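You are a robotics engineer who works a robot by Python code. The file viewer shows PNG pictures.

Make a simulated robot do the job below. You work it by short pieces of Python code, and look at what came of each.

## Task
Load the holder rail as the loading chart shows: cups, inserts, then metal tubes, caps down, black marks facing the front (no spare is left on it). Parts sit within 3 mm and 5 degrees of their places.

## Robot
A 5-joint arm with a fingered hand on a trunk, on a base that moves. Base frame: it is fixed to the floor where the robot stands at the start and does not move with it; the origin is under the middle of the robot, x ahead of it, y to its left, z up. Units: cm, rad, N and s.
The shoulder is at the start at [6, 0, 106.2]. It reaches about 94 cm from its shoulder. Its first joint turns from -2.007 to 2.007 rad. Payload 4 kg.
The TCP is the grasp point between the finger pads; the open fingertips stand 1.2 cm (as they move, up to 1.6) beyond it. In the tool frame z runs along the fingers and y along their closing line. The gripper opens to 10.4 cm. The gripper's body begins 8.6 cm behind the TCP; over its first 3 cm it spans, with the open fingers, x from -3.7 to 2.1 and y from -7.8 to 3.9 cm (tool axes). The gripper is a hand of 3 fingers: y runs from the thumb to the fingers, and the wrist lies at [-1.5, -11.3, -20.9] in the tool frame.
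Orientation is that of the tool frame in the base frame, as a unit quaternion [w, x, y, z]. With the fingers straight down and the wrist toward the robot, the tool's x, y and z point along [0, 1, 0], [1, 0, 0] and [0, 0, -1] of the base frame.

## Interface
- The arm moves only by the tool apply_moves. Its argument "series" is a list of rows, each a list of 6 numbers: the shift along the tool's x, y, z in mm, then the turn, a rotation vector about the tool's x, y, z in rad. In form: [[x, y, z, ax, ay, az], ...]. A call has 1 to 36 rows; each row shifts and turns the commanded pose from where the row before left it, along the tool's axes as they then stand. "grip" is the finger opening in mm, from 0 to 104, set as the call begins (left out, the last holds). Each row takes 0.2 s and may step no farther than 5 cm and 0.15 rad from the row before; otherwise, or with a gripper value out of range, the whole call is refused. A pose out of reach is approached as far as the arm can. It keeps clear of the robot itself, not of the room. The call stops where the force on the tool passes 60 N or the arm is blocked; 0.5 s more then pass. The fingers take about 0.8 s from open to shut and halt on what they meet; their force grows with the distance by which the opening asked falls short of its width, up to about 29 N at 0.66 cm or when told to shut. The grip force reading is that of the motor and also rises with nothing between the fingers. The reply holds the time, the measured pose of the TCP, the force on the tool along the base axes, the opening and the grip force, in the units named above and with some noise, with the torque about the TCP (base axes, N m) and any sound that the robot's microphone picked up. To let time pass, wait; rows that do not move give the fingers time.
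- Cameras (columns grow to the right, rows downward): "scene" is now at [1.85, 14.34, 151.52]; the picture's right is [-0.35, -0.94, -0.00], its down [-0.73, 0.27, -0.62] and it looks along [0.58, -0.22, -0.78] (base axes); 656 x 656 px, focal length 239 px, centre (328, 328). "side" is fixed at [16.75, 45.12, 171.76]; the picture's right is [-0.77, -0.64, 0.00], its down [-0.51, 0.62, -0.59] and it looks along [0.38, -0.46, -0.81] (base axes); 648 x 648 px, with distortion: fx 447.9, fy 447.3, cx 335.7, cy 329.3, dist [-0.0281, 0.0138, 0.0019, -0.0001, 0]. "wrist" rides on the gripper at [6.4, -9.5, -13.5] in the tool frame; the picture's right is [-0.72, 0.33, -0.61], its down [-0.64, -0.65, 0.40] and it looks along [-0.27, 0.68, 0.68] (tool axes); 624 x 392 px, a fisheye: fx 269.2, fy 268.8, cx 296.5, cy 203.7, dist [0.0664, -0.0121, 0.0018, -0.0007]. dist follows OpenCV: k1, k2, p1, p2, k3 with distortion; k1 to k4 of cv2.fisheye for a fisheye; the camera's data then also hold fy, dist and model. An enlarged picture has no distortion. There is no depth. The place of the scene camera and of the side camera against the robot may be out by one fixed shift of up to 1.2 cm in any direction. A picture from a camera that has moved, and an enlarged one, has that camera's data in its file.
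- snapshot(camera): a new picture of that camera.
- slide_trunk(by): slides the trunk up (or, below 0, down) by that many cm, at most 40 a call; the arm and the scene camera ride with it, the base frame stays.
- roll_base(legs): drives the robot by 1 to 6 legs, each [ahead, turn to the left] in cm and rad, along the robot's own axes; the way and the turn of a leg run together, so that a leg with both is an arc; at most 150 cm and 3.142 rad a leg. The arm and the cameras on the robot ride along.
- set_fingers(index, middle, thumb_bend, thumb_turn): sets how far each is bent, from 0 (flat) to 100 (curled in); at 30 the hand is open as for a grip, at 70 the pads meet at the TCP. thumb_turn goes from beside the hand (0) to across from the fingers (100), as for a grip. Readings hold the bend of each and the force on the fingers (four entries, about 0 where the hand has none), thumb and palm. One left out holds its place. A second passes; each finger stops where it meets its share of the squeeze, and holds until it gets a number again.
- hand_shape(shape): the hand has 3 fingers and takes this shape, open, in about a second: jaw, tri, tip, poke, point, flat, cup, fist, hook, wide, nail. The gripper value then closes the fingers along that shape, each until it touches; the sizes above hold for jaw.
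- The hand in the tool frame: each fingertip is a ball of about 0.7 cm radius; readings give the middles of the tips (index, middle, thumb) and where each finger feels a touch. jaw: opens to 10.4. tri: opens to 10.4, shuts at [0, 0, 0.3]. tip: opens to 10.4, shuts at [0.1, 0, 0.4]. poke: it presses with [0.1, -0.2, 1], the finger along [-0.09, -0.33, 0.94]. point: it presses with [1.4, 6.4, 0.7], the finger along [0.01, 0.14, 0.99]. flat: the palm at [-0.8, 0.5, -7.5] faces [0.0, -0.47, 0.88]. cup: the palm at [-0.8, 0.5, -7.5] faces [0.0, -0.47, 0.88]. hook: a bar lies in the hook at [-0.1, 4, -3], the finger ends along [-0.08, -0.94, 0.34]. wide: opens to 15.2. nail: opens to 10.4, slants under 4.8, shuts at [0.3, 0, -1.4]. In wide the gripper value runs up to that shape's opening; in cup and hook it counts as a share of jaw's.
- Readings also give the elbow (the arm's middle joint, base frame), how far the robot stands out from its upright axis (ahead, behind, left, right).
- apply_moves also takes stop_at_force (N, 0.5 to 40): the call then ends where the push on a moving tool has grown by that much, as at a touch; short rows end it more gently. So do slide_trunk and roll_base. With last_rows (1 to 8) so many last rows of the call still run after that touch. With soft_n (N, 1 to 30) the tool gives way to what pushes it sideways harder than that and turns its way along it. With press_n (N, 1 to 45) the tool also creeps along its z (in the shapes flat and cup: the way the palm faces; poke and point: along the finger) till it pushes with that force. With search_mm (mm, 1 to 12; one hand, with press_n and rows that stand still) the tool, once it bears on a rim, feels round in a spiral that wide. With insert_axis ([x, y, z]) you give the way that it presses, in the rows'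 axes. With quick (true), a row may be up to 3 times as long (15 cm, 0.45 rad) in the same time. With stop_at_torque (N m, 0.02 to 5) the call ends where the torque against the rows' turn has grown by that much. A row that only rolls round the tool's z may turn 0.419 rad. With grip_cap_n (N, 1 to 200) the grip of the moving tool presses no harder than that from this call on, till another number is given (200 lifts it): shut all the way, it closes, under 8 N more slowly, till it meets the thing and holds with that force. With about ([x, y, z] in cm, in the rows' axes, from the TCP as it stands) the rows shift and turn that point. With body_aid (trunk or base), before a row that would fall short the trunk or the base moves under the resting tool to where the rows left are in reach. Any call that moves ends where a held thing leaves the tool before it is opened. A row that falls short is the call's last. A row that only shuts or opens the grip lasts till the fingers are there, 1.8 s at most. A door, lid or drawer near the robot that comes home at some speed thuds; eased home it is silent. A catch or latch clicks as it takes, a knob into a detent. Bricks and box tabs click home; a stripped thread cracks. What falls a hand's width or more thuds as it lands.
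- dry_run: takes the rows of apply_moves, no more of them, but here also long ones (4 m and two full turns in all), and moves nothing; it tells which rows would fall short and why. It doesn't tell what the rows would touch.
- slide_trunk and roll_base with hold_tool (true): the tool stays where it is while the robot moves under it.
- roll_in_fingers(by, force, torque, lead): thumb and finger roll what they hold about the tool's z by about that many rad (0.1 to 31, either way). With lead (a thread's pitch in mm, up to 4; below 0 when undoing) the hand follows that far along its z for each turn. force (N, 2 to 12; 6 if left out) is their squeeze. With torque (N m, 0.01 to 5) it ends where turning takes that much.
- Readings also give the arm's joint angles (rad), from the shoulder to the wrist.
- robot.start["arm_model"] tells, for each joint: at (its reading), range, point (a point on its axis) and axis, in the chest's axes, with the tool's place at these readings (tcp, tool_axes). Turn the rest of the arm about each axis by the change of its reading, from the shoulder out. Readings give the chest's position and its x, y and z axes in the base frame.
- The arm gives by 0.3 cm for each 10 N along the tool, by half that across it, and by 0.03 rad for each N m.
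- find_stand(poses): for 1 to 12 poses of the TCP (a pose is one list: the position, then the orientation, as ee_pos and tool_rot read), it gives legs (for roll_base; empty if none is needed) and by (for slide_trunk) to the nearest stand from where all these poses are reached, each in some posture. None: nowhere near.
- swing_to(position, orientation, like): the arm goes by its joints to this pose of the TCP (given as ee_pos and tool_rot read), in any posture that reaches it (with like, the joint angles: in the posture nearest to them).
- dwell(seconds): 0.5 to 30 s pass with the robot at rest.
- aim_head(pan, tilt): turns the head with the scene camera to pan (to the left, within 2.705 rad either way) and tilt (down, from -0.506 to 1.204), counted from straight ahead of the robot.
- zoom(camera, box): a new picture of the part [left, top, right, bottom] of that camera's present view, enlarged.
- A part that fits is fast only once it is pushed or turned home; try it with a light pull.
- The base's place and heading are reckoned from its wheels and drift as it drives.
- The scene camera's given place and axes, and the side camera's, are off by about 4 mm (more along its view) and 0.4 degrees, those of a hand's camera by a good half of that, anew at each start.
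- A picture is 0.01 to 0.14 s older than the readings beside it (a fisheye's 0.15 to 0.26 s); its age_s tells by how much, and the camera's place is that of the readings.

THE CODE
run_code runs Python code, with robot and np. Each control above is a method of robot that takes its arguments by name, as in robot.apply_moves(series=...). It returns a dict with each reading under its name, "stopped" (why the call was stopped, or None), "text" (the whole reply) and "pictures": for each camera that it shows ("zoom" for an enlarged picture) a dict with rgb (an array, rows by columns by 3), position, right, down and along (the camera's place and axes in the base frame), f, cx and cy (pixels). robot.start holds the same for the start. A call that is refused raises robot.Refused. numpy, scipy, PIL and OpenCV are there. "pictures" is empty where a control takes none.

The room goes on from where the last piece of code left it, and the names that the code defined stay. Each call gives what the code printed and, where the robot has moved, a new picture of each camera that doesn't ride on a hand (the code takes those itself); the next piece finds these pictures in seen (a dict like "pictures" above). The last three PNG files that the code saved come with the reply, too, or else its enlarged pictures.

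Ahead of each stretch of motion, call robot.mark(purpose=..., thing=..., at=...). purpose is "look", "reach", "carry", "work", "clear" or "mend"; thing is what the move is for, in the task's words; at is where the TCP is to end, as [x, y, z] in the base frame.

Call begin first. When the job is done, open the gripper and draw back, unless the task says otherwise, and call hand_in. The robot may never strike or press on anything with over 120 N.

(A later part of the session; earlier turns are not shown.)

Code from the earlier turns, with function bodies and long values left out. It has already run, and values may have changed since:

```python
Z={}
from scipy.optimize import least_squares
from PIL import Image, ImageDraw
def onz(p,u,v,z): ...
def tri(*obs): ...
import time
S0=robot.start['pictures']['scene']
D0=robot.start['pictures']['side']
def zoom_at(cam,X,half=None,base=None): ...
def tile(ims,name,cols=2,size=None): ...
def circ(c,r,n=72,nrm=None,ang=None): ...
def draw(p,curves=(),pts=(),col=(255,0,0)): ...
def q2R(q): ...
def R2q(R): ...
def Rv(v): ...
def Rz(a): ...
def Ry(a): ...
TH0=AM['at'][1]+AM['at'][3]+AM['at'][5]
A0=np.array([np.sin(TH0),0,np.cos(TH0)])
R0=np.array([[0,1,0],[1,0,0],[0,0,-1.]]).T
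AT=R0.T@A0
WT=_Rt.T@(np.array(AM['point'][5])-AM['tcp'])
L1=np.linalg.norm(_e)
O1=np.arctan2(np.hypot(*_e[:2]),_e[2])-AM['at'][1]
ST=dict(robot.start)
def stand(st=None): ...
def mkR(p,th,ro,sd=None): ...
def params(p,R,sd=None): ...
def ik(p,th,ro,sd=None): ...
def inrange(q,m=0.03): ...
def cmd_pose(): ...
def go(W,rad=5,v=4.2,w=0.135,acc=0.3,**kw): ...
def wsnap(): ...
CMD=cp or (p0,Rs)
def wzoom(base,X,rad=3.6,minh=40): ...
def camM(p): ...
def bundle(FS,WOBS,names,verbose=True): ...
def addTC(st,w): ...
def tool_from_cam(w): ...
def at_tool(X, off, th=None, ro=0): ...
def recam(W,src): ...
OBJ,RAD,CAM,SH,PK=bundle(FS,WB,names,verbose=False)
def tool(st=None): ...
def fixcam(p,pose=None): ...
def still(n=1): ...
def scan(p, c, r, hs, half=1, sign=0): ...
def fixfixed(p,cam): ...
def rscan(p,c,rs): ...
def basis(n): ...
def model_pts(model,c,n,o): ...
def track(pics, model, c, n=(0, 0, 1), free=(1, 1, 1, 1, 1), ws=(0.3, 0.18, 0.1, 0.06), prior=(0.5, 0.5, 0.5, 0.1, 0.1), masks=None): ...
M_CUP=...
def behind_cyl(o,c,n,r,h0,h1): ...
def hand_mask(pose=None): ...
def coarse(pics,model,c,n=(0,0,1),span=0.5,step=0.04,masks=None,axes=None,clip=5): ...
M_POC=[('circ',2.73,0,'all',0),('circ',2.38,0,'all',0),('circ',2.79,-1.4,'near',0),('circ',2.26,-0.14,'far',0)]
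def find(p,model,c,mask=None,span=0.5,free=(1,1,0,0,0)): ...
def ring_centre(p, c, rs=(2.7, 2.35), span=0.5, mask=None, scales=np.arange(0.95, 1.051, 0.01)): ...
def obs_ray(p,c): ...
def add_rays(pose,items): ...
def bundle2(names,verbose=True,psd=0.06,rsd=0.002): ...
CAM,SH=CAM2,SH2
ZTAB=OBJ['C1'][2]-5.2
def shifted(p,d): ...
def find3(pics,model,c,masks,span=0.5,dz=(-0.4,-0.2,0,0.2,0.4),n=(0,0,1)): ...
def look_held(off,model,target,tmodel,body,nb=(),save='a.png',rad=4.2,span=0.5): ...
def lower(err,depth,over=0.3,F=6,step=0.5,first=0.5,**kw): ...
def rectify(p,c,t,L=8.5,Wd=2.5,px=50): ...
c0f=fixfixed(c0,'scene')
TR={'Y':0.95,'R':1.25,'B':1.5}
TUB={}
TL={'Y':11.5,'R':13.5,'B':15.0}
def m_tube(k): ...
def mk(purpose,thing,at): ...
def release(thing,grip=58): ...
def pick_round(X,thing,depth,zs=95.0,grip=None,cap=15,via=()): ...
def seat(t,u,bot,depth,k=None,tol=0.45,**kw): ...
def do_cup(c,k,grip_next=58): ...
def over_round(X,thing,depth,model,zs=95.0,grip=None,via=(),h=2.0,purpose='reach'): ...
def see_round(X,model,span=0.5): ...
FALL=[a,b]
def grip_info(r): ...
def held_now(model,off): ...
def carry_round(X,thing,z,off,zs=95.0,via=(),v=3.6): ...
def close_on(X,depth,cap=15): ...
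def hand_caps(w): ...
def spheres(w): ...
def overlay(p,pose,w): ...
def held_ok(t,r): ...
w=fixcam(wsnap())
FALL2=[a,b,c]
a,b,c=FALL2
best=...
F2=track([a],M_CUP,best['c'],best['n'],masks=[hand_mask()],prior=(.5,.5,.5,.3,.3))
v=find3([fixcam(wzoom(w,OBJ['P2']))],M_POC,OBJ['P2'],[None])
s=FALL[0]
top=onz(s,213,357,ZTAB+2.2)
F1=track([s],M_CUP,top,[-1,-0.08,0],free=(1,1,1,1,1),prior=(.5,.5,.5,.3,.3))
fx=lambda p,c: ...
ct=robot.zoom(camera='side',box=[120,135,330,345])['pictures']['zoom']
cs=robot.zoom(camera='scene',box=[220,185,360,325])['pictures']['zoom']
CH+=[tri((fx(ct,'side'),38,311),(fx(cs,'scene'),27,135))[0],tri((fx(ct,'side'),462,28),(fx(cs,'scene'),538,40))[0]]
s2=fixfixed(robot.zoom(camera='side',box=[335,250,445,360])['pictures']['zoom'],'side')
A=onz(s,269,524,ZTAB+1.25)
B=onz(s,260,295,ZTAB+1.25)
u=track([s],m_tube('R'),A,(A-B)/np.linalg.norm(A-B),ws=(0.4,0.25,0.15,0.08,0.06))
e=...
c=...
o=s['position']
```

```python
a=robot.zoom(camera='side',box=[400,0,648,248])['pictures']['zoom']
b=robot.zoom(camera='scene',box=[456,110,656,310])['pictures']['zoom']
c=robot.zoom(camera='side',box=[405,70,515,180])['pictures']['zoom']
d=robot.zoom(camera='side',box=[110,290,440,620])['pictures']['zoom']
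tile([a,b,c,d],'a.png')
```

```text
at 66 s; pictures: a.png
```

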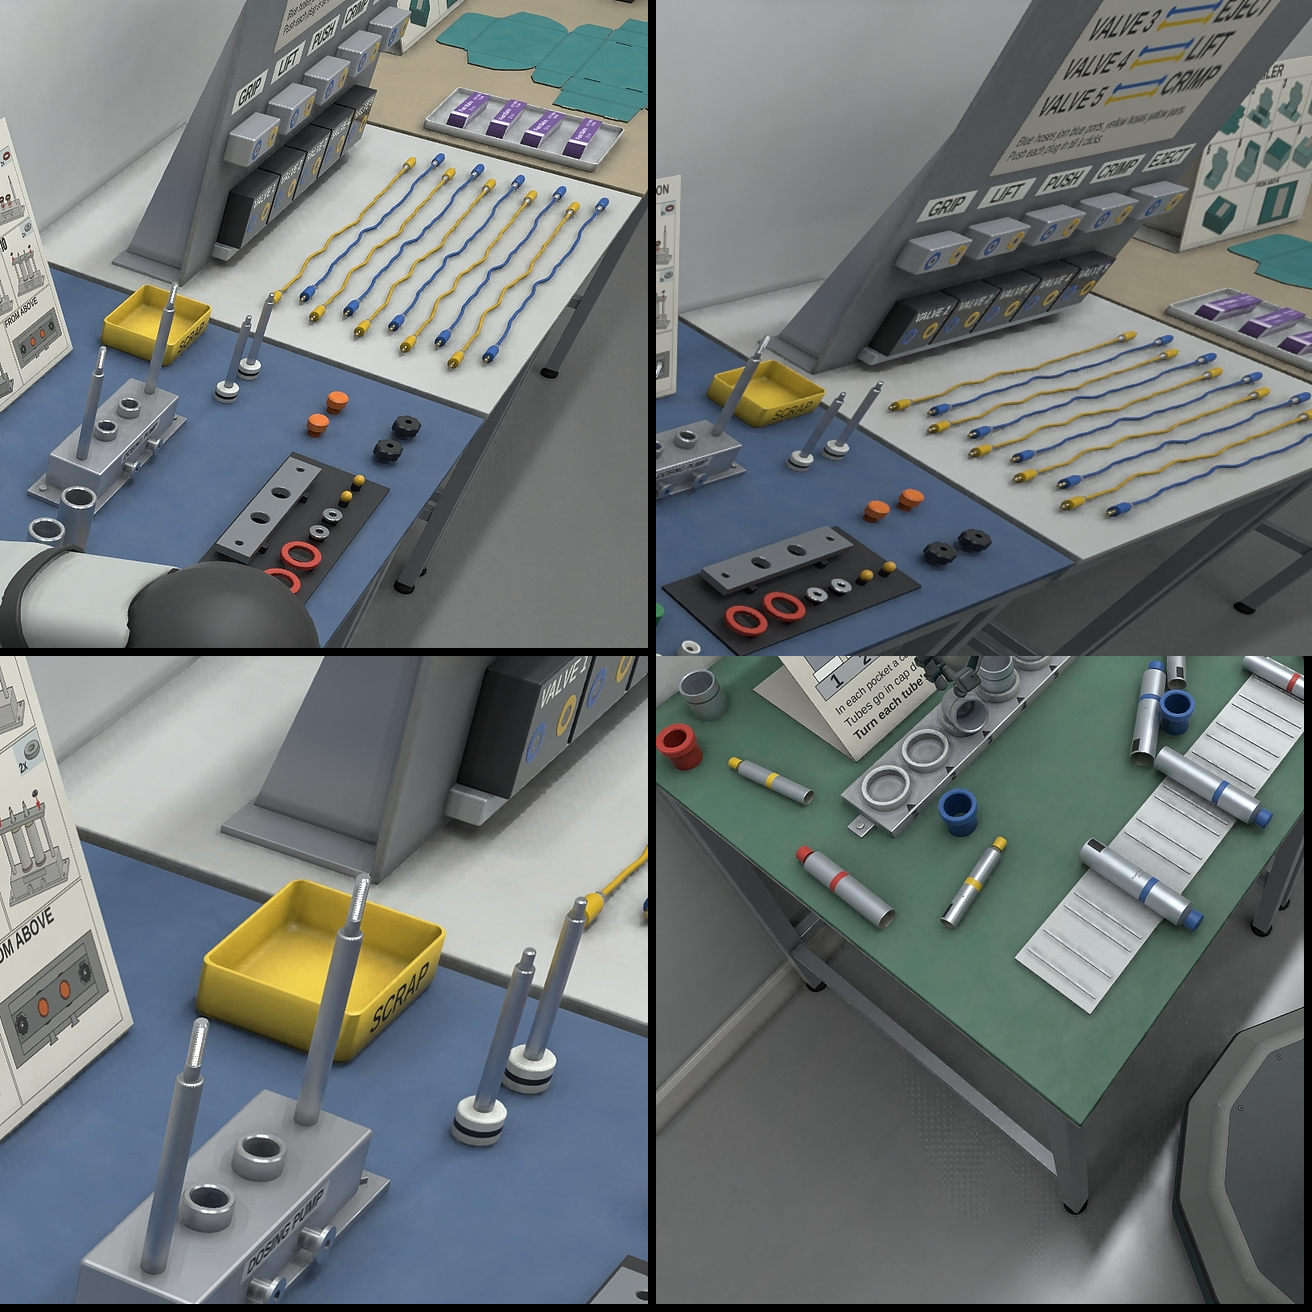

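```python
UR=(OBJ['P1']-OBJ['P7']);UR/=np.linalg.norm(UR);FR=np.array([-UR[1],UR[0],0]);FR*=-np.sign(FR[0]);print('front',FR,np.degrees(np.arctan2(FR[1],FR[0])))
ZP=OBJ['P1'][2];ZCUP=ZP-1.4+5.2;ZINS=ZCUP+1.0;ZFLOOR=ZP-1.4+0.55
UP=np.array([0,0,1.])
SC={}
def cyl(a,b,r): return ('cyl',np.array(a,float),np.array(b,float),r)
def box(c,ax,h): return ('box',np.array(c,float),np.array(ax,float),np.array(h,float))
def vcyl(X,h,r): return cyl(X,np.array(X)-[0,0,h],r)
SC['table']=box([68,-1.8,ZTAB-2],[-FR,UR,UP],[36.8,34.9,2])
SC['blue table']=box([71.5,-70,ZTAB-1],[-FR,UR,UP],[36.8,33.5,2.2])
SC['wall']=box([115,0,100],[-FR,UR,UP],[10,300,200])
SC['rail']=box([70.96,-1.6,ZTAB+0.9],[-FR,UR,UP],[4.1,23.4,0.92])
e=(CH[2]+CH[3]-CH[0]-CH[1])/2;SC['chart']=box(np.mean(CH,0),[e/np.linalg.norm(e),UR,np.cross(e/np.linalg.norm(e),UR)],[np.linalg.norm(e)/2+0.3,21.1,0.3])
SC['mat']=box([41.8,-3,ZTAB],[-FR,UR,UP],[5,26,0.5])
SC['pipes']=cyl([62,-48,84],[62,-48,97],3);SC['pipes2']=cyl([63,-54,84],[63,-54,97],3)
for k in range(1,8): SC['P%d'%k]=vcyl(OBJ['P%d'%k],1.4,2.8)
def PX(k,z): return np.array([*OBJ['P%d'%k][:2],z])
for k in(4,5,6,7): SC['cup%d'%k]=vcyl(PX(k,ZCUP),5.2,2.2)
SC['C7']=vcyl(OBJ['C7'],5.2,2.2)
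for n in('IR1','IR2','IB1','IB2','IB3','IY1'): SC[n]=vcyl(OBJ[n],4.4,2.2)
for n,d in TUB.items(): SC[n]=cyl(d['end'],d['end']+d['t']*TL[n[0]],TR[n[0]])
SC['F1']=cyl(F1['c'],F1['c']-5.2*F1['n'],2.2);SC['F2']=cyl(F2['c'],F2['c']-5.2*F2['n'],2.2)
def sdf(o,P):
    if o[0]=='cyl':
        a,b,r=o[1:];L=np.linalg.norm(b-a);n=(b-a)/L;Q=P-(a+b)/2;h=Q@n;d=np.stack([np.linalg.norm(Q-h[:,None]*n,axis=1)-r,np.abs(h)-L/2],1)
    else: d=np.abs((P-o[1])@o[2].T)-o[3]
    return np.linalg.norm(np.maximum(d,0),axis=1)+np.minimum(d.max(1),0)
def hand_caps(w):
    yt=w/2+0.72;k=(10.4-w)/10.4;C=[]
    for x0,x1 in((0.62,1.35),(-1.1,-1.75)):
        tip=np.array([x0,yt,0.37]);dip=np.array([x0+0.25*(x1-x0),yt+0.45+0.9*k,-1.4+0.45*k]);pip=np.array([x0+0.6*(x1-x0),5.9-2.4*k,-4.3+1.2*k]);mcp=np.array([x1,3.1,-7.9])
        C+=[(tip,dip,0.72),(dip,dip,0.85),(dip,pip,0.8),(pip,mcp,0.95)]
    tip=np.array([0,-yt,0.3]);ip=np.array([0,-yt-0.1-1.0*k,-1.6+0.4*k]);mp=np.array([0.1,-5.0+2.2*k,-5.0+0.4*k]);cm=np.array([0.2,-2.0,-9.0])
    C+=[(tip,ip,0.78),(ip,ip,1.1),(ip,mp,0.95),(mp,mp,1.2),(0.7*mp+0.3*cm,0.15*mp+0.85*cm,1.7)]
    for x in(0.3,-1.9): C+=[([x,2.0,-8.8],[x,-3.8,-12.2],1.85)]
    C+=[([-1.5,-3.2,-11.0],[-1.5,-4.5,-12.0],2.8),([-1.5,-7.0,-15.1],[-1.5,-7.6,-15.9],4.1),([-1.5,-11.3,-20.9],[-1.5,-11.3,-20.9],4.4)]
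    C+=[([1.0,-7.4,-15.6],[6.8,-10.4,-14.4],1.0),([6.8,-10.4,-14.2],[6.8,-10.4,-14.2],1.7)]
    return [(np.array(a,float),np.array(b,float),r) for a,b,r in C]
_sp={}
def sph(w):
    w=round(w,1)
    if w not in _sp: _sp[w]=spheres(w)
    return _sp[w]
def clear(p,R,w,skip=(),sd=None,scene=None,arm=True,full=False):
    S=sph(w);P=p+S[:,:3]@R.T;r=S[:,3]
    if arm:
        sh,h=sd or stand();th,ro,_=params(p,R,(sh,h));q=ik(p,th,ro,(sh,h))
        if q is None: return (-99,'reach')
        wr=p+R@WT;d=wr-sh;d[2]=0;d/=np.linalg.norm(d);el=sh+L1*(np.sin(q[1]+O1)*d+np.cos(q[1]+O1)*UP)
        P=np.vstack([P,np.linspace(wr,el,9)[1:],np.linspace(el,sh,6)[1:]]);r=np.r_[r,np.linspace(4.6,7,9)[1:],[7]*5]
    out=[]
    for n,o in (scene or SC).items():
        if n in skip: continue
        d=sdf(o,P)-r;i=d.argmin();out.append((round(float(d[i]),2),n,tuple(np.round(S[i,:3],1)) if i<len(S) else 'arm'))
    out.sort(key=lambda x:x[0]);return out[:4] if full else out[0]
CP=np.array([-0.22,0.0,0.35])   # middle of the three contacts
def pose_at(X,th,ro,sd=None,cp=None):
    cp=CP if cp is None else cp;p=np.array(X,float)
    for _ in range(5): R=mkR(p,th,ro,sd);p=np.array(X,float)-R@cp
    return p,mkR(p,th,ro,sd)
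from scipy.optimize import brentq
def grasps(X,t,sd=None,ths=np.radians(np.arange(85,262,3.0)),maxpsi=35):
    sd=sd or stand();out=[];g=np.linspace(-3.0,3.0,41)
    d=np.array(X[:2])-sd[0][:2];t_=np.array(t)
    for th in ths:
        f=lambda ro:pose_at(X,th,ro,sd)[1][:,1]@t_
        f0=lambda ro:mkR(X,th,ro,sd)[:,1]@t_
        v=[f0(x) for x in g]
        for i in range(len(g)-1):
            if v[i]*v[i+1]<0:
                ro=brentq(f0,g[i],g[i+1],xtol=1e-3);p,R=pose_at(X,th,ro,sd)
                if R[2,2]>0.1: continue
                phi=np.degrees(np.arctan2(R[:,2]@t_,abs(R[:,0]@t_)));psi=np.degrees(np.arcsin(R[2,1]))
                q=ik(p,th,ro,sd)
                if abs(psi)<maxpsi and inrange(q): out.append(dict(th=th,ro=ro,p=p,R=R,phi=phi,psi=psi,s=np.sign(R[:,0]@t_),tt=R.T@t_,q=q))
    return out
def upright(tt,inward=False):
    # pitch and roll at which the tool direction tt points straight down
    th=np.arccos(-AT@tt);th=2*np.pi-th if inward else th
    v=Ry(th-TH0).T@np.array([0,0,-1.]);u=R0@tt;u=u-A0*(u@A0);v=v-A0*(v@A0)
    return th,np.arctan2(np.cross(u,v)@A0,u@v)
def report(name,X,t,w,k,zc,sd=None,minphi=-5,maxpsi=35,skip=(),scene=None,every=1):
    for g in grasps(X,t,sd,maxpsi=maxpsi)[::every]:
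        if g['phi']<minphi: continue
        c=clear(g['p'],g['R'],w,(name,)+tuple(skip),sd,scene);th,ro=upright(g['tt']);p,R=pose_at(PX(k,zc),th,ro,sd)
        c2=clear(p,R,w,(name,'P%d'%k)+tuple(skip),sd,scene)
        print('th %.0f ro %.0f phi %.0f psi %.0f s %d'%(np.degrees(g['th']),np.degrees(g['ro']),g['phi'],g['psi'],g['s']),c,'| place th %.0f ro %.0f'%(np.degrees(th),np.degrees(ro)),c2)
print('F2 from here');report('F2',F2['c']-1.7*F2['n'],-F2['n'],5.6,3,ZCUP-1.7,maxpsi=50)
print('F1 from here');report('F1',F1['c']-1.9*F1['n'],-F1['n'],5.6,2,ZCUP-1.9,skip=('F2',))
```

```text
front [-1.   -0.05  0.  ] -177.1174351493414
F2 from here
th 85 ro -76 phi 65 psi 14 s 1 (-2.91, 'table', (6.8, -10.4, -14.2)) | place th 136 ro -38 (1.94, 'P2', (0.6, 3.5, 0.4))
th 88 ro -70 phi 70 psi 17 s 1 (-3.35, 'table', (6.8, -10.4, -14.2)) | place th 139 ro -31 (2.24, 'P2', (0.6, 3.5, 0.4))
th 91 ro -61 phi 78 psi 22 s 1 (-1.91, 'table', (6.8, -10.4, -14.2)) | place th 141 ro -20 (2.59, 'rail', (0.6, 3.5, 0.4))
th 91 ro -28 phi 83 psi 44 s -1 (0.19, 'P3', (0.0, -3.5, 0.3)) | place th 142 ro 12 (2.66, 'rail', (-1.1, 3.5, 0.4))
th 151 ro -125 phi 84 psi -48 s -1 (-0.33, 'P2', (-1.3, 4.4, -1.2)) | place th 143 ro 10 (2.67, 'rail', (-1.1, 3.5, 0.4))
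th 154 ro -113 phi 75 psi -43 s -1 (-0.41, 'P2', (-1.1, 3.7, 0.1)) | place th 140 ro 24 (1.99, 'cup4', (-1.4, 4.6, -2.5))
th 157 ro -107 phi 69 psi -40 s -1 (-0.36, 'P2', (-1.1, 3.7, 0.1)) | place th 138 ro 33 (1.18, 'cup4', (-1.4, 4.6, -2.5))
th 160 ro -103 phi 64 psi -39 s -1 (-0.34, 'P2', (-1.1, 3.5, 0.4)) | place th 136 ro 39 (0.52, 'cup4', (-1.4, 4.7, -2.9))
th 163 ro -99 phi 59 psi -38 s -1 (-0.35, 'P2', (-1.1, 3.5, 0.4)) | place th 133 ro 44 (-0.03, 'cup4', (-1.4, 4.7, -2.9))
th 166 ro -96 phi 55 psi -37 s -1 (-0.35, 'P2', (-1.1, 3.5, 0.4)) | place th 131 ro 49 (-0.47, 'cup4', (-1.4, 4.7, -2.9))
th 169 ro -94 phi 51 psi -37 s -1 (-0.36, 'P2', (-1.1, 3.5, 0.4)) | place th 128 ro 53 (-0.73, 'cup4', (-1.4, 4.6, -2.5))
th 169 ro 157 phi 52 psi -47 s 1 (0.02, 'P3', (0.6, 3.5, 0.4)) | place th 129 ro -52 (1.45, 'P2', (0.6, 3.5, 0.4))
th 172 ro -91 phi 47 psi -37 s -1 (-0.37, 'P2', (-1.1, 3.7, 0.1)) | place th 126 ro 57 (-1.01, 'cup4', (-1.4, 4.6, -2.5))
th 172 ro 151 phi 48 psi -44 s 1 (0.05, 'P3', (0.6, 3.5, 0.4)) | place th 126 ro -56 (1.34, 'P2', (0.7, 3.7, 0.1))
th 175 ro -89 phi 44 psi -37 s -1 (-0.41, 'P2', (-1.1, 3.7, 0.1)) | place th 123 ro 60 (-1.24, 'cup4', (-1.4, 4.6, -2.5))
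th 175 ro 147 phi 44 psi -41 s 1 (0.08, 'P3', (0.6, 3.5, 0.4)) | place th 124 ro -60 (1.24, 'P2', (0.7, 3.7, 0.1))
th 178 ro -87 phi 40 psi -37 s -1 (-0.46, 'P2', (-1.1, 3.7, 0.1)) | place th 121 ro 63 (-1.43, 'cup4', (-1.4, 4.6, -2.5))
th 178 ro 142 phi 40 psi -39 s 1 (0.09, 'P3', (0.6, 3.5, 0.4)) | place th 121 ro -63 (1.16, 'P2', (0.7, 3.7, 0.1))
th 181 ro -85 phi 36 psi -37 s -1 (-0.51, 'P2', (-1.1, 3.7, 0.1)) | place th 118 ro 66 (-1.58, 'cup4', (-1.4, 4.6, -2.5))
th 181 ro 138 phi 36 psi -36 s 1 (0.11, 'P3', (0.6, 3.5, 0.4)) | place th 118 ro -66 (1.08, 'P2', (0.7, 3.7, 0.1))
th 184 ro -83 phi 33 psi -37 s -1 (-0.54, 'P2', (-1.1, 3.7, 0.1)) | place th 116 ro 69 (-1.74, 'cup4', (-1.4, 4.7, -2.9))
th 184 ro 135 phi 33 psi -34 s 1 (0.13, 'P3', (0.6, 3.5, 0.4)) | place th 115 ro -69 (1.02, 'P2', (0.7, 3.7, 0.1))
th 187 ro -81 phi 29 psi -38 s -1 (-0.55, 'P2', (-1.1, 3.7, 0.1)) | place th 113 ro 71 (-1.95, 'cup4', (-1.4, 4.7, -2.9))
th 187 ro 131 phi 29 psi -32 s 1 (0.15, 'P3', (0.6, 3.5, 0.4)) | place th 113 ro -71 (0.95, 'P2', (0.7, 3.9, -0.3))
th 190 ro -79 phi 26 psi -38 s -1 (-0.6, 'P2', (-1.2, 3.9, -0.3)) | place th 110 ro 74 (-2.16, 'cup4', (-1.4, 4.7, -2.9))
th 190 ro 128 phi 25 psi -30 s 1 (0.17, 'P3', (0.6, 3.5, 0.4)) | place th 110 ro -74 (0.89, 'P2', (0.7, 3.9, -0.3))
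th 193 ro 125 phi 22 psi -29 s 1 (0.18, 'P3', (0.6, 3.5, 0.4)) | place th 107 ro -76 (0.83, 'P2', (0.7, 3.9, -0.3))
th 196 ro 123 phi 18 psi -27 s 1 (0.2, 'P3', (0.6, 3.5, 0.4)) | place th 104 ro -79 (0.77, 'P2', (0.8, 4.4, -1.2))
th 199 ro 120 phi 15 psi -26 s 1 (0.2, 'cup4', (1.1, 4.4, -4.8)) | place th 101 ro -81 (0.44, 'table', (6.8, -10.4, -14.2))
F1 from here
th 121 ro 112 phi 75 psi -35 s 1 (-2.36, 'IY1', (1.2, 3.9, -5.8)) | place th 140 ro -24 (2.14, 'P1', (0.6, 3.5, 0.4))
th 124 ro 106 phi 69 psi -31 s 1 (-2.06, 'IY1', (1.2, 3.9, -5.8)) | place th 138 ro -33 (1.76, 'P1', (0.6, 3.5, 0.4))
th 127 ro 101 phi 64 psi -29 s 1 (-2.47, 'IY1', (-1.6, 3.9, -5.8)) | place th 136 ro -39 (1.51, 'P1', (0.6, 3.5, 0.4))
th 130 ro 97 phi 59 psi -28 s 1 (-2.77, 'IY1', (-1.6, 4.2, -5.3)) | place th 133 ro -45 (1.32, 'P1', (0.6, 3.5, 0.4))
th 133 ro 94 phi 55 psi -27 s 1 (-2.64, 'IY1', (-1.6, 4.2, -5.3)) | place th 131 ro -49 (1.18, 'P1', (0.6, 3.5, 0.4))
th 136 ro 92 phi 51 psi -27 s 1 (-2.44, 'IY1', (-1.6, 4.2, -5.3)) | place th 128 ro -53 (1.07, 'P1', (0.6, 3.5, 0.4))
th 139 ro 89 phi 47 psi -27 s 1 (-2.23, 'IY1', (-1.6, 4.2, -5.3)) | place th 126 ro -57 (0.98, 'P1', (0.6, 3.5, 0.4))
th 142 ro 87 phi 44 psi -27 s 1 (-2.01, 'IY1', (-1.6, 4.2, -5.3)) | place th 123 ro -60 (0.91, 'P1', (0.6, 3.5, 0.4))
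th 145 ro 85 phi 40 psi -27 s 1 (-1.78, 'IY1', (-1.6, 4.2, -5.3)) | place th 121 ro -63 (0.84, 'P1', (0.7, 3.7, 0.1))
th 148 ro 83 phi 36 psi -27 s 1 (-1.63, 'R2', (-1.3, 4.5, -1.6)) | place th 118 ro -66 (0.78, 'P1', (0.7, 3.7, 0.1))
th 151 ro 81 phi 33 psi -28 s 1 (-1.69, 'R2', (-1.3, 4.5, -1.6)) | place th 116 ro -69 (0.72, 'P1', (0.7, 3.7, 0.1))
th 154 ro 79 phi 29 psi -28 s 1 (-1.74, 'R2', (-1.3, 4.5, -1.6)) | place th 113 ro -71 (0.67, 'P1', (0.7, 3.7, 0.1))
th 157 ro 77 phi 26 psi -29 s 1 (-1.77, 'R2', (-1.3, 4.5, -1.6)) | place th 110 ro -74 (0.63, 'P1', (0.7, 3.7, 0.1))
th 160 ro 76 phi 23 psi -30 s 1 (-1.75, 'R2', (-1.3, 4.4, -1.2)) | place th 108 ro -76 (0.59, 'P1', (0.7, 3.9, -0.3))
th 163 ro 74 phi 19 psi -31 s 1 (-1.75, 'R2', (-1.3, 4.4, -1.2)) | place th 105 ro -78 (0.53, 'P1', (0.7, 3.9, -0.3))
th 166 ro 72 phi 16 psi -32 s 1 (-1.71, 'R2', (-1.3, 4.4, -1.2)) | place th 102 ro -80 (0.48, 'P1', (0.7, 3.9, -0.3))
th 169 ro 70 phi 12 psi -33 s 1 (-1.65, 'R2', (-1.3, 4.4, -1.2)) | place th 100 ro -82 (-0.34, 'table', (6.8, -10.4, -14.2))
th 172 ro 68 phi 9 psi -34 s 1 (-1.59, 'R2', (-1.3, 4.4, -1.2)) | place th 97 ro -84 (-1.25, 'table', (6.8, -10.4, -14.2))
th 175 ro 66 phi 6 psi -35 s 1 (-1.53, 'R2', (-1.3, 4.4, -1.2)) | place th 94 ro -87 (-2.15, 'table', (6.8, -10.4, -14.2))
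at 66 s; pictures: none, as the robot has not moved
```

```python
def sd_of(x,y,h,dz=0): return np.array([x+6*np.cos(h),y+6*np.sin(h),106.17+dz]),h
def best_grasp(name,Xs,t,w,k,zcs,sd,skip=(),scene=None,minphi=0,maxpsi=30,top=1,ths=np.radians(np.arange(90,250,5.0))):
    out=[]
    for X,zc in zip(Xs,zcs):
        for g in grasps(X,t,sd,ths=ths,maxpsi=maxpsi):
            if g['phi']<minphi: continue
            c=clear(g['p'],g['R'],w,(name,)+tuple(skip),sd,scene);th,ro=upright(g['tt']);p,R=pose_at(PX(k,zc),th,ro,sd)
            c2=clear(p,R,w,(name,'P%d'%k)+tuple(skip),sd,scene)
            out.append((min(c[0],0.8)+0.3*min(c2[0],0.8)-0.01*abs(g['psi']),'zc %.1f th %.0f ro %.0f phi %.0f psi %.0f s %d'%(zc,np.degrees(g['th']),np.degrees(g['ro']),g['phi'],g['psi'],g['s']),c[:2],c2[:2]))
    out.sort(key=lambda x:-x[0]);return [o[1:] for o in out[:top]]
t0=time.time()
for (x,y,h) in [(0,0,0),(8,0,0),(6,15,-.3),(0,30,-.4),(3,45,-.5),(12,57,-.6),(24,64,-.7),(45,68,-1.2),(0,-25,0.1),(2,-50,.4),(4,-70,.6)]:
    sd=sd_of(x,y,h);print((x,y,h))
    print('  F2',best_grasp('F2',[F2['c']-d*F2['n'] for d in(1.6,)],-F2['n'],5.6,3,[ZCUP-1.6],sd,maxpsi=45))
    print('  F1',best_grasp('F1',[F1['c']-d*F1['n'] for d in(1.8,2.6)],-F1['n'],5.6,2,[ZCUP-1.8,ZCUP-2.6],sd,skip=('F2',),top=2))
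print(time.time()-t0)
```

```text
(0, 0, 0)
  F2 [('zc 89.3 th 195 ro 124 phi 19 psi -28 s 1', (0.26, 'P3'), (0.89, 'P2'))]
  F1 [('zc 89.1 th 150 ro 82 phi 34 psi -28 s 1', (-1.63, 'R2'), (0.83, 'P1')), ('zc 88.3 th 160 ro 76 phi 23 psi -30 s 1', (-1.35, 'R2'), (-0.1, 'P1'))]
(8, 0, 0)
  F2 [('zc 89.3 th 195 ro 124 phi 19 psi -28 s 1', (0.26, 'P3'), (0.88, 'P2'))]
  F1 [('zc 88.3 th 160 ro 72 phi 22 psi -29 s 1', (-1.38, 'R2'), (-0.13, 'P1')), ('zc 88.3 th 150 ro 77 phi 33 psi -26 s 1', (-1.49, 'R2'), (0.06, 'P1'))]
(6, 15, -0.3)
  F2 [('zc 89.3 th 195 ro 111 phi 18 psi -31 s 1', (0.15, 'P3'), (0.88, 'P2'))]
  F1 [('zc 88.3 th 130 ro 71 phi 47 psi -11 s 1', (-1.52, 'R2'), (0.84, 'P1')), ('zc 88.3 th 135 ro 69 phi 43 psi -13 s 1', (-1.53, 'R2'), (0.65, 'P1'))]
(0, 30, -0.4)
  F2 [('zc 89.3 th 180 ro 114 phi 38 psi -37 s 1', (0.16, 'P3'), (1.92, 'P2'))]
  F1 [('zc 88.3 th 120 ro 61 phi 49 psi 2 s 1', (-0.95, 'IY1'), (1.32, 'rail')), ('zc 88.3 th 125 ro 61 phi 46 psi -2 s 1', (-0.98, 'IY1'), (1.28, 'P1'))]
(3, 45, -0.5)
  F2 [('zc 89.3 th 170 ro 114 phi 52 psi -40 s 1', (0.23, 'P3'), (2.35, 'rail'))]
  F1 [('zc 88.3 th 110 ro 44 phi 44 psi 19 s 1', (0.38, 'IY1'), (1.26, 'rail')), ('zc 88.3 th 115 ro 46 phi 42 psi 15 s 1', (0.22, 'R2'), (1.24, 'rail'))]
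(12, 57, -0.6)
  F2 [('zc 89.3 th 165 ro 105 phi 58 psi -39 s 1', (0.32, 'P3'), (2.43, 'rail'))]
  F1 [('zc 88.3 th 115 ro 33 phi 32 psi 21 s 1', (0.32, 'table'), (1.15, 'rail')), ('zc 89.1 th 115 ro 32 phi 31 psi 21 s 1', (0.17, 'R2'), (1.95, 'rail'))]
(24, 64, -0.7)
  F2 [('zc 89.3 th 160 ro 92 phi 61 psi -35 s 1', (0.49, 'P3'), (2.47, 'rail'))]
  F1 [('zc 89.1 th 115 ro 21 phi 21 psi 25 s 1', (0.06, 'table'), (0.58, 'R1')), ('zc 88.3 th 115 ro 22 phi 22 psi 25 s 1', (0.07, 'table'), (0.08, 'R1'))]
(45, 68, -1.2)
  F2 [('zc 89.3 th 130 ro 52 phi 66 psi -0 s 1', (1.56, 'P3'), (1.3, 'cup4'))]
  F1 [('zc 88.3 th 125 ro 9 phi 8 psi 18 s 1', (0.44, 'table'), (-2.25, 'table')), ('zc 89.1 th 125 ro 8 phi 7 psi 18 s 1', (0.23, 'R2'), (-1.59, 'table'))]
(0, -25, 0.1)
  F2 [('zc 89.3 th 125 ro -55 phi 71 psi 1 s -1', (1.04, 'P2'), (2.6, 'rail'))]
  F1 []
(2, -50, 0.4)
  F2 [('zc 89.3 th 135 ro -34 phi 52 psi 3 s -1', (1.34, 'P2'), (1.85, 'cup4'))]
  F1 [('zc 89.1 th 150 ro -83 phi 34 psi -28 s -1', (-0.63, 'table'), (1.18, 'cup4')), ('zc 88.3 th 145 ro -87 phi 41 psi -28 s -1', (-0.67, 'table'), (1.21, 'rail'))]
(4, -70, 0.6)
  F2 []
  F1 [('zc 88.3 th 130 ro -72 phi 48 psi -12 s -1', (0.06, 'B1'), (-99, 'reach')), ('zc 88.3 th 135 ro -71 phi 43 psi -14 s -1', (0.06, 'table'), (-99, 'reach'))]
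10.04214596748352
at 66 s; pictures: none, as the robot has not moved
```

```python
LEG=np.array([34.6,30.0])
for y in(38,42,46,50,54):
    x=LEG[0]-np.sqrt(35.5**2-(y-LEG[1])**2)
    for dz in(0,-6):
        sd=sd_of(x,y,-0.85,dz);print(round(x,1),y,dz)
        for k in(2,1):
            print('   ',k,best_grasp('F1',[F1['c']-d*F1['n'] for d in(2.2,2.8)],-F1['n'],5.6,k,[ZCUP-2.2,ZCUP-2.8],sd,top=2,ths=np.radians(np.arange(100,140,2.5))))
```

```text
0.0 38 0
    2 [('zc 88.1 th 108 ro 54 phi 54 psi 15 s 1', (-0.48, 'IY1'), (1.17, 'rail')), ('zc 88.1 th 120 ro 57 phi 47 psi 4 s 1', (-0.59, 'IY1'), (1.1, 'rail'))]
    1 [('zc 88.1 th 108 ro 54 phi 54 psi 15 s 1', (-0.48, 'IY1'), (1.17, 'rail')), ('zc 88.1 th 120 ro 57 phi 47 psi 4 s 1', (-0.59, 'IY1'), (1.1, 'rail'))]
0.0 38 -6
    2 [('zc 88.1 th 108 ro 54 phi 54 psi 15 s 1', (-0.48, 'IY1'), (1.17, 'rail')), ('zc 88.1 th 120 ro 57 phi 47 psi 4 s 1', (-0.59, 'IY1'), (1.1, 'rail'))]
    1 [('zc 88.1 th 108 ro 54 phi 54 psi 15 s 1', (-0.48, 'IY1'), (1.17, 'rail')), ('zc 88.1 th 120 ro 57 phi 47 psi 4 s 1', (-0.59, 'IY1'), (1.1, 'rail'))]
1.2 42 0
    2 [('zc 88.1 th 108 ro 50 phi 50 psi 18 s 1', (-0.02, 'IY1'), (1.13, 'rail')), ('zc 88.1 th 110 ro 51 phi 49 psi 16 s 1', (-0.12, 'IY1'), (1.12, 'rail'))]
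    1 [('zc 88.1 th 108 ro 50 phi 50 psi 18 s 1', (-0.02, 'IY1'), (1.13, 'rail')), ('zc 88.1 th 110 ro 51 phi 49 psi 16 s 1', (-0.12, 'IY1'), (1.12, 'rail'))]
1.2 42 -6
    2 [('zc 88.1 th 108 ro 50 phi 50 psi 18 s 1', (-0.02, 'IY1'), (1.13, 'rail')), ('zc 88.1 th 110 ro 51 phi 49 psi 16 s 1', (-0.12, 'IY1'), (1.12, 'rail'))]
    1 [('zc 88.1 th 108 ro 50 phi 50 psi 18 s 1', (-0.02, 'IY1'), (1.13, 'rail')), ('zc 88.1 th 110 ro 51 phi 49 psi 16 s 1', (-0.12, 'IY1'), (1.12, 'rail'))]
2.9 46 0
    2 [('zc 88.1 th 110 ro 46 phi 45 psi 18 s 1', (0.31, 'IY1'), (1.08, 'rail')), ('zc 88.1 th 108 ro 45 phi 46 psi 21 s 1', (0.33, 'IB2'), (1.09, 'rail'))]
    1 [('zc 88.1 th 110 ro 46 phi 45 psi 18 s 1', (0.31, 'IY1'), (1.08, 'rail')), ('zc 88.1 th 108 ro 45 phi 46 psi 21 s 1', (0.33, 'IB2'), (1.09, 'rail'))]
2.9 46 -6
    2 [('zc 88.1 th 110 ro 46 phi 45 psi 18 s 1', (0.31, 'IY1'), (1.08, 'rail')), ('zc 88.1 th 108 ro 45 phi 46 psi 21 s 1', (0.33, 'IB2'), (1.09, 'rail'))]
    1 [('zc 88.1 th 110 ro 46 phi 45 psi 18 s 1', (0.31, 'IY1'), (1.08, 'rail')), ('zc 88.1 th 108 ro 45 phi 46 psi 21 s 1', (0.33, 'IB2'), (1.09, 'rail'))]
5.3 50 0
    2 [('zc 88.1 th 112 ro 42 phi 41 psi 18 s 1', (0.48, 'table'), (1.03, 'rail')), ('zc 88.1 th 115 ro 43 phi 40 psi 16 s 1', (0.43, 'R2'), (1.02, 'rail'))]
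    1 [('zc 88.1 th 112 ro 42 phi 41 psi 18 s 1', (0.48, 'table'), (1.03, 'rail')), ('zc 88.1 th 115 ro 43 phi 40 psi 16 s 1', (0.43, 'R2'), (1.02, 'rail'))]
5.3 50 -6
    2 [('zc 88.1 th 112 ro 42 phi 41 psi 18 s 1', (0.48, 'table'), (1.03, 'rail')), ('zc 88.1 th 115 ro 43 phi 40 psi 16 s 1', (0.43, 'R2'), (1.02, 'rail'))]
    1 [('zc 88.1 th 112 ro 42 phi 41 psi 18 s 1', (0.48, 'table'), (1.03, 'rail')), ('zc 88.1 th 115 ro 43 phi 40 psi 16 s 1', (0.43, 'R2'), (1.02, 'rail'))]
8.4 54 0
    2 [('zc 88.1 th 118 ro 39 phi 35 psi 16 s 1', (0.46, 'R2'), (0.98, 'rail')), ('zc 88.1 th 115 ro 38 phi 36 psi 18 s 1', (0.48, 'table'), (0.99, 'rail'))]
    1 [('zc 88.1 th 118 ro 39 phi 35 psi 16 s 1', (0.46, 'R2'), (0.98, 'rail')), ('zc 88.1 th 115 ro 38 phi 36 psi 18 s 1', (0.48, 'table'), (0.99, 'rail'))]
8.4 54 -6
    2 [('zc 88.1 th 118 ro 39 phi 35 psi 16 s 1', (0.46, 'R2'), (0.98, 'rail')), ('zc 88.1 th 115 ro 38 phi 36 psi 18 s 1', (0.48, 'table'), (0.99, 'rail'))]
    1 [('zc 88.1 th 118 ro 39 phi 35 psi 16 s 1', (0.46, 'R2'), (0.98, 'rail')), ('zc 88.1 th 115 ro 38 phi 36 psi 18 s 1', (0.48, 'table'), (0.99, 'rail'))]
at 66 s; pictures: none, as the robot has not moved
```

```python
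G=[np.eye(3),np.zeros(3)]   # odometry frame -> my table frame
RAW=dict(ST)
def applyG():
    global ST
    ST=dict(RAW);R,t=G
    ST['ee_pos']=list(R@RAW['ee_pos']+t);ST['tool_rot']=R2q(R@q2R(RAW['tool_rot']))
    ST['chest position']=list(R@RAW['chest position']+t);ST['chest axes']=(np.array(RAW['chest axes'])@R.T).tolist()
def upd(r):
    global RAW
    RAW={**RAW,**{k:v for k,v in r.items() if k!='pictures'}}
    if 'touch' not in r: RAW.pop('touch',None)
    applyG();return r
_cmd_raw=cmd_pose
def cmd_pose():
    p,R=_cmd_raw();return G[0]@p+G[1],G[0]@R
def mk(purpose,thing,at): robot.mark(purpose=purpose,thing=thing,at=[round(float(x),1) for x in G[0].T@(np.array(at,float)-G[1])])
_M0=camM(S0);SCp=_M0.T@CAM[0,:3];SCr=Rv(_M0.T@CAM[0,3:])
def fixscene(p):
    M=camM(p);C=np.array(RAW['chest axes']).T;o=np.array(p['position'])+M@SCp+C@SH;M=G[0]@M@SCr
    q=dict(p);q.update(position=G[0]@o+G[1],right=M[:,0],down=M[:,1],along=M[:,2]);return q
def zs(X,half=20):
    b=fixscene(robot.snapshot(camera='scene')['pictures']['scene']);return fixscene(zoom_at('scene',X,half,b))
D0f=fixfixed(D0,'side')
def zd(X,half=28):
    p=zoom_at('side',X,half,D0f);p=dict(p);p.update({k:D0[k] for k in('position','right','down','along')});return fixfixed(p,'side')
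def sim_legs(s,legs):
    x,y,h=s;P=[]
    for a,t in legs:
        for i in range(40):
            x+=a/40*np.cos(h+t/80);y+=a/40*np.sin(h+t/80);h+=t/40;P.append((x,y,h))
    return np.array(P)
legs=[[-10,-1.45],[-50.2,-0.56],[0,1.16],[6.5,0]]
P=sim_legs((0,0,0),legs);print(P[-1],np.hypot(*(P[:120,:2]-LEG).T).min())
mk('mend','cup lying before pocket 7',[64,-22,86.3])
go([[*CMD[0][:2],99],[46,12,104]],grip=56)
r=upd(robot.roll_base(legs=legs));print(r['text']);CMD=cmd_pose()
```

```text
[ 5.3  50.1  -0.85] 40.31984280364336
t 68.1 stop None p [46.16, 11.92, 103.97] F [-0.4, -0.1, 0.0] T [0.0, 0.02, 0.02] w 5.52 gf 0.0
clock: 78.4
ee_pos: [45.89, 22.61, 104.03]
tool_rot: [0.001, 0.888, 0.461, 0.0]
contact_force: [0.7, 0.1, 0.4]
ft_torque: [-0.03, -0.01, 0.01]
grip_width: 5.52
grip_force: 0.1
shape: jaw
bend: [49.0, 49.0, 49.0, 100.0]
finger forces: [0.0, 0.0, 0.1, 0.0, 0.1, 0.1]
fingertips: [[0.56, 3.52, 0.39], [-1.16, 3.51, 0.33], [0.0, -3.54, 0.32]]
joint angles: [-0.255, -0.159, 0.0, 2.281, 0.0, 0.374, 0.0]
elbow: [9.12, 46.39, 140.44]
trunk travel left (down, up): [-57.5, 41.5]
robot x, y, heading: [7.07, 49.86, -0.871]
stands out: [53.2, 28.6, 32.6, 32.6]
chest position: [6.91, 50.0, 106.14]
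chest axes: [[0.6478, -0.7618, -0.0005], [0.7618, 0.6478, -0.0001], [0.0004, -0.0004, 1.0]]
head pan, tilt: [-0.356, 0.899]
at 78 s; pictures: scene, side
```

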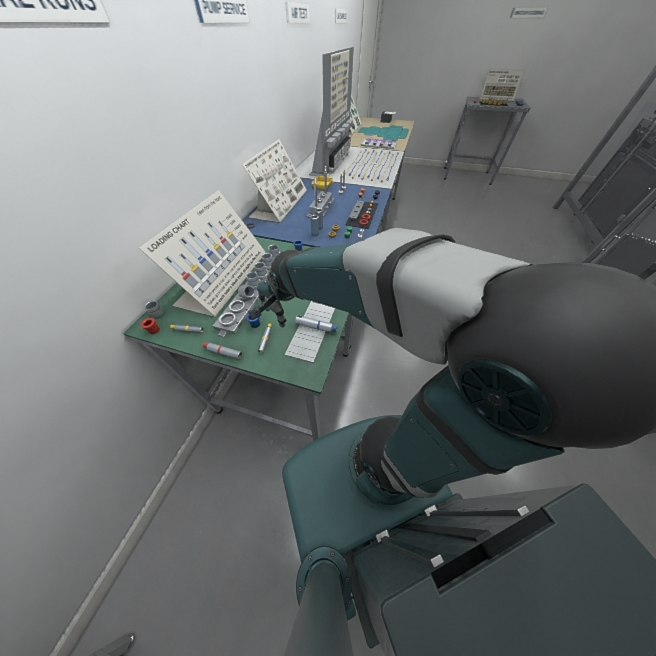

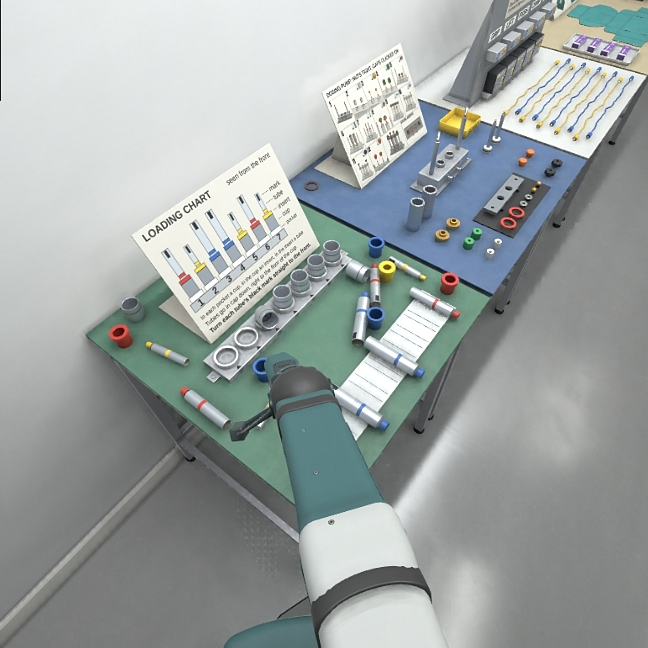

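```python
a=robot.zoom(camera='scene',box=[465,60,535,130])['pictures']['zoom']
b=robot.zoom(camera='scene',box=[115,230,255,370])['pictures']['zoom']
c=robot.zoom(camera='scene',box=[506,100,656,290])['pictures']['zoom']
tile([a,b,c],'a.png')
w=fixcam(wsnap());Image.fromarray(draw(w,[circ(OBJ[n],2.2 if n[0]!='P' else 2.7,16) for n in('P1','P2','IB1','IB2','IB3','IY1','IR1','C7')])).resize((1248,784),Image.LANCZOS).save('w.png')
```

```text
at 78 s; pictures: a.png, w.png
```

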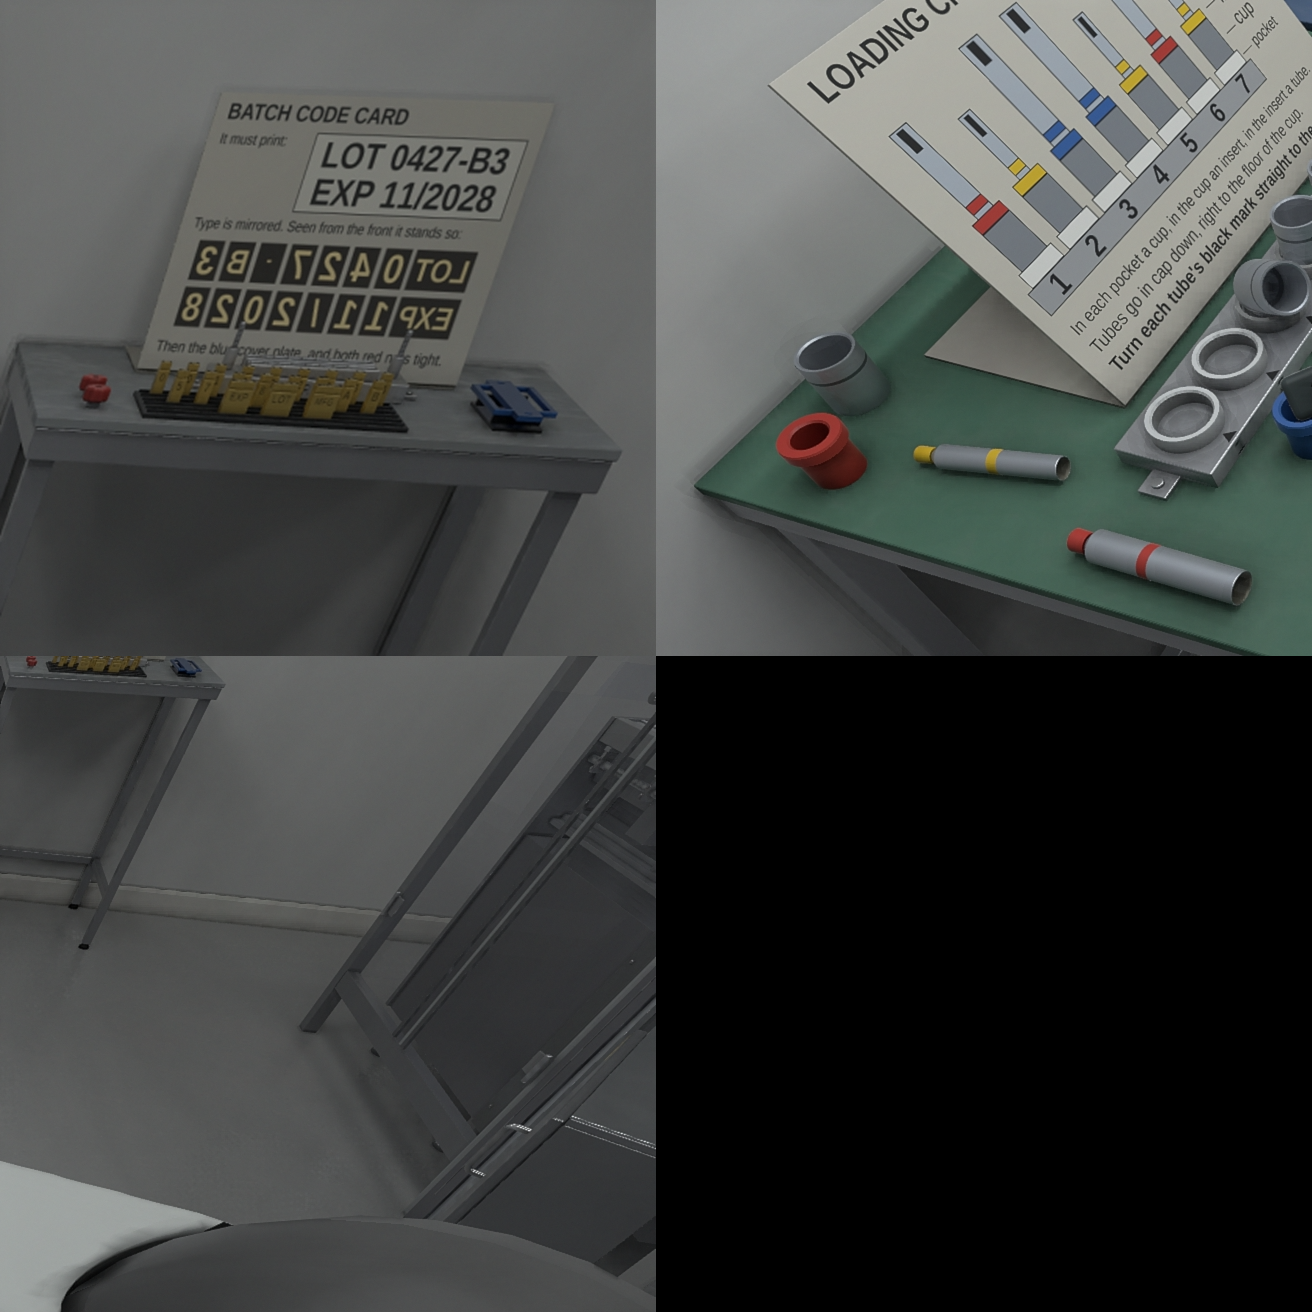

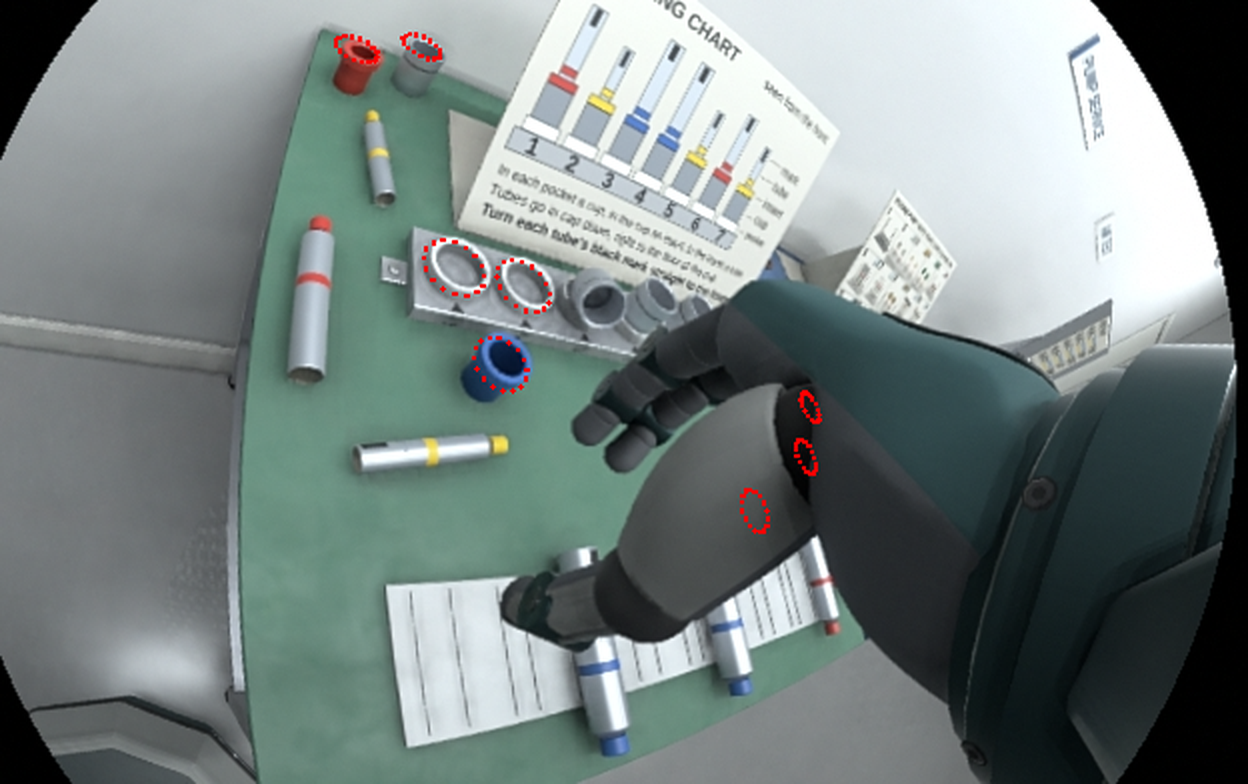

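```python
bs=fixscene(b);print('foot',onz(bs,270,357,ZTAB+0.2),onz(w,225,55,ZTAB+0.2),'back edge',onz(bs,290,245,ZTAB))
RS={'P':(2.72,2.37),'C':(2.13,1.96),'IB':(2.1,1.68),'IR':(2.1,1.44),'IY':(2.1,1.14)}
def register(items,apply=True):
    # items: (seen centre, known centre, weight); planar fit of the odometry frame
    global CMD
    A=np.array([i[0][:2] for i in items]);B=np.array([i[1][:2] for i in items]);W=np.array([i[2] for i in items])[:,None];c=(A*W).sum(0)/W.sum()
    def f(x):
        R=Rz(x[2])[:2,:2];return np.r_[(((A-c)@R.T+c+x[:2]-B)*W/0.08).ravel(),x[2]/0.01]
    s=least_squares(f,np.zeros(3));x=s.x;print('shift',x[:2],'turn',round(x[2],4),'res',s.fun[:-1]*0.08)
    if apply:
        R=Rz(x[2]);t=np.r_[c+x[:2],0]-R@np.r_[c,0];G[0],G[1]=R@G[0],R@G[1]+t;applyG();CMD=(R@CMD[0]+t,R@CMD[1])
it=[];ims=[]
for n,rs in(('P1','P'),('P2','P'),('IB1','IB')):
    c,sc,im=ring_centre(fixcam(wzoom(w,OBJ[n])),OBJ[n],RS[rs],span=0.8);print('wrist',n,c-OBJ[n],sc);it.append((c,OBJ[n],1));ims.append(im)
for n,X,rs in(('P1',OBJ['P1'],'P'),('P2',OBJ['P2'],'P'),('C7',OBJ['C7'],'C'),('cup4',PX(4,ZCUP),'C'),('cup6',PX(6,ZCUP),'C'),('IB3',OBJ['IB3'],'IB')):
    c,sc,im=ring_centre(zs(X),X,RS[rs],span=1.0);print('scene',n,c-X,sc);ims.append(im)
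tile(ims,'a.png',3,400)
```

```text
foot [96.41 18.09 84.12] [96.34 17.51 84.12] back edge [104.91   6.21  83.92]
wrist P1 [ 0.65 -0.57  0.  ] 0.998
wrist P2 [ 0.61 -0.52  0.  ] 0.996
wrist IB1 [ 0.75 -0.57  0.  ] 1.002
scene P1 [ 0.46 -0.12  0.  ] 1.006
scene P2 [ 0.43 -0.12  0.  ] 1.006
scene C7 [ 0.31 -0.16  0.  ] 0.948
scene cup4 [ 0.39 -0.13  0.  ] 1.002
scene cup6 [0.27 0.04 0.  ] 0.9279999999999999
scene IB3 [ 0.33 -0.22  0.  ] 1.006
at 78 s; pictures: a.png
```

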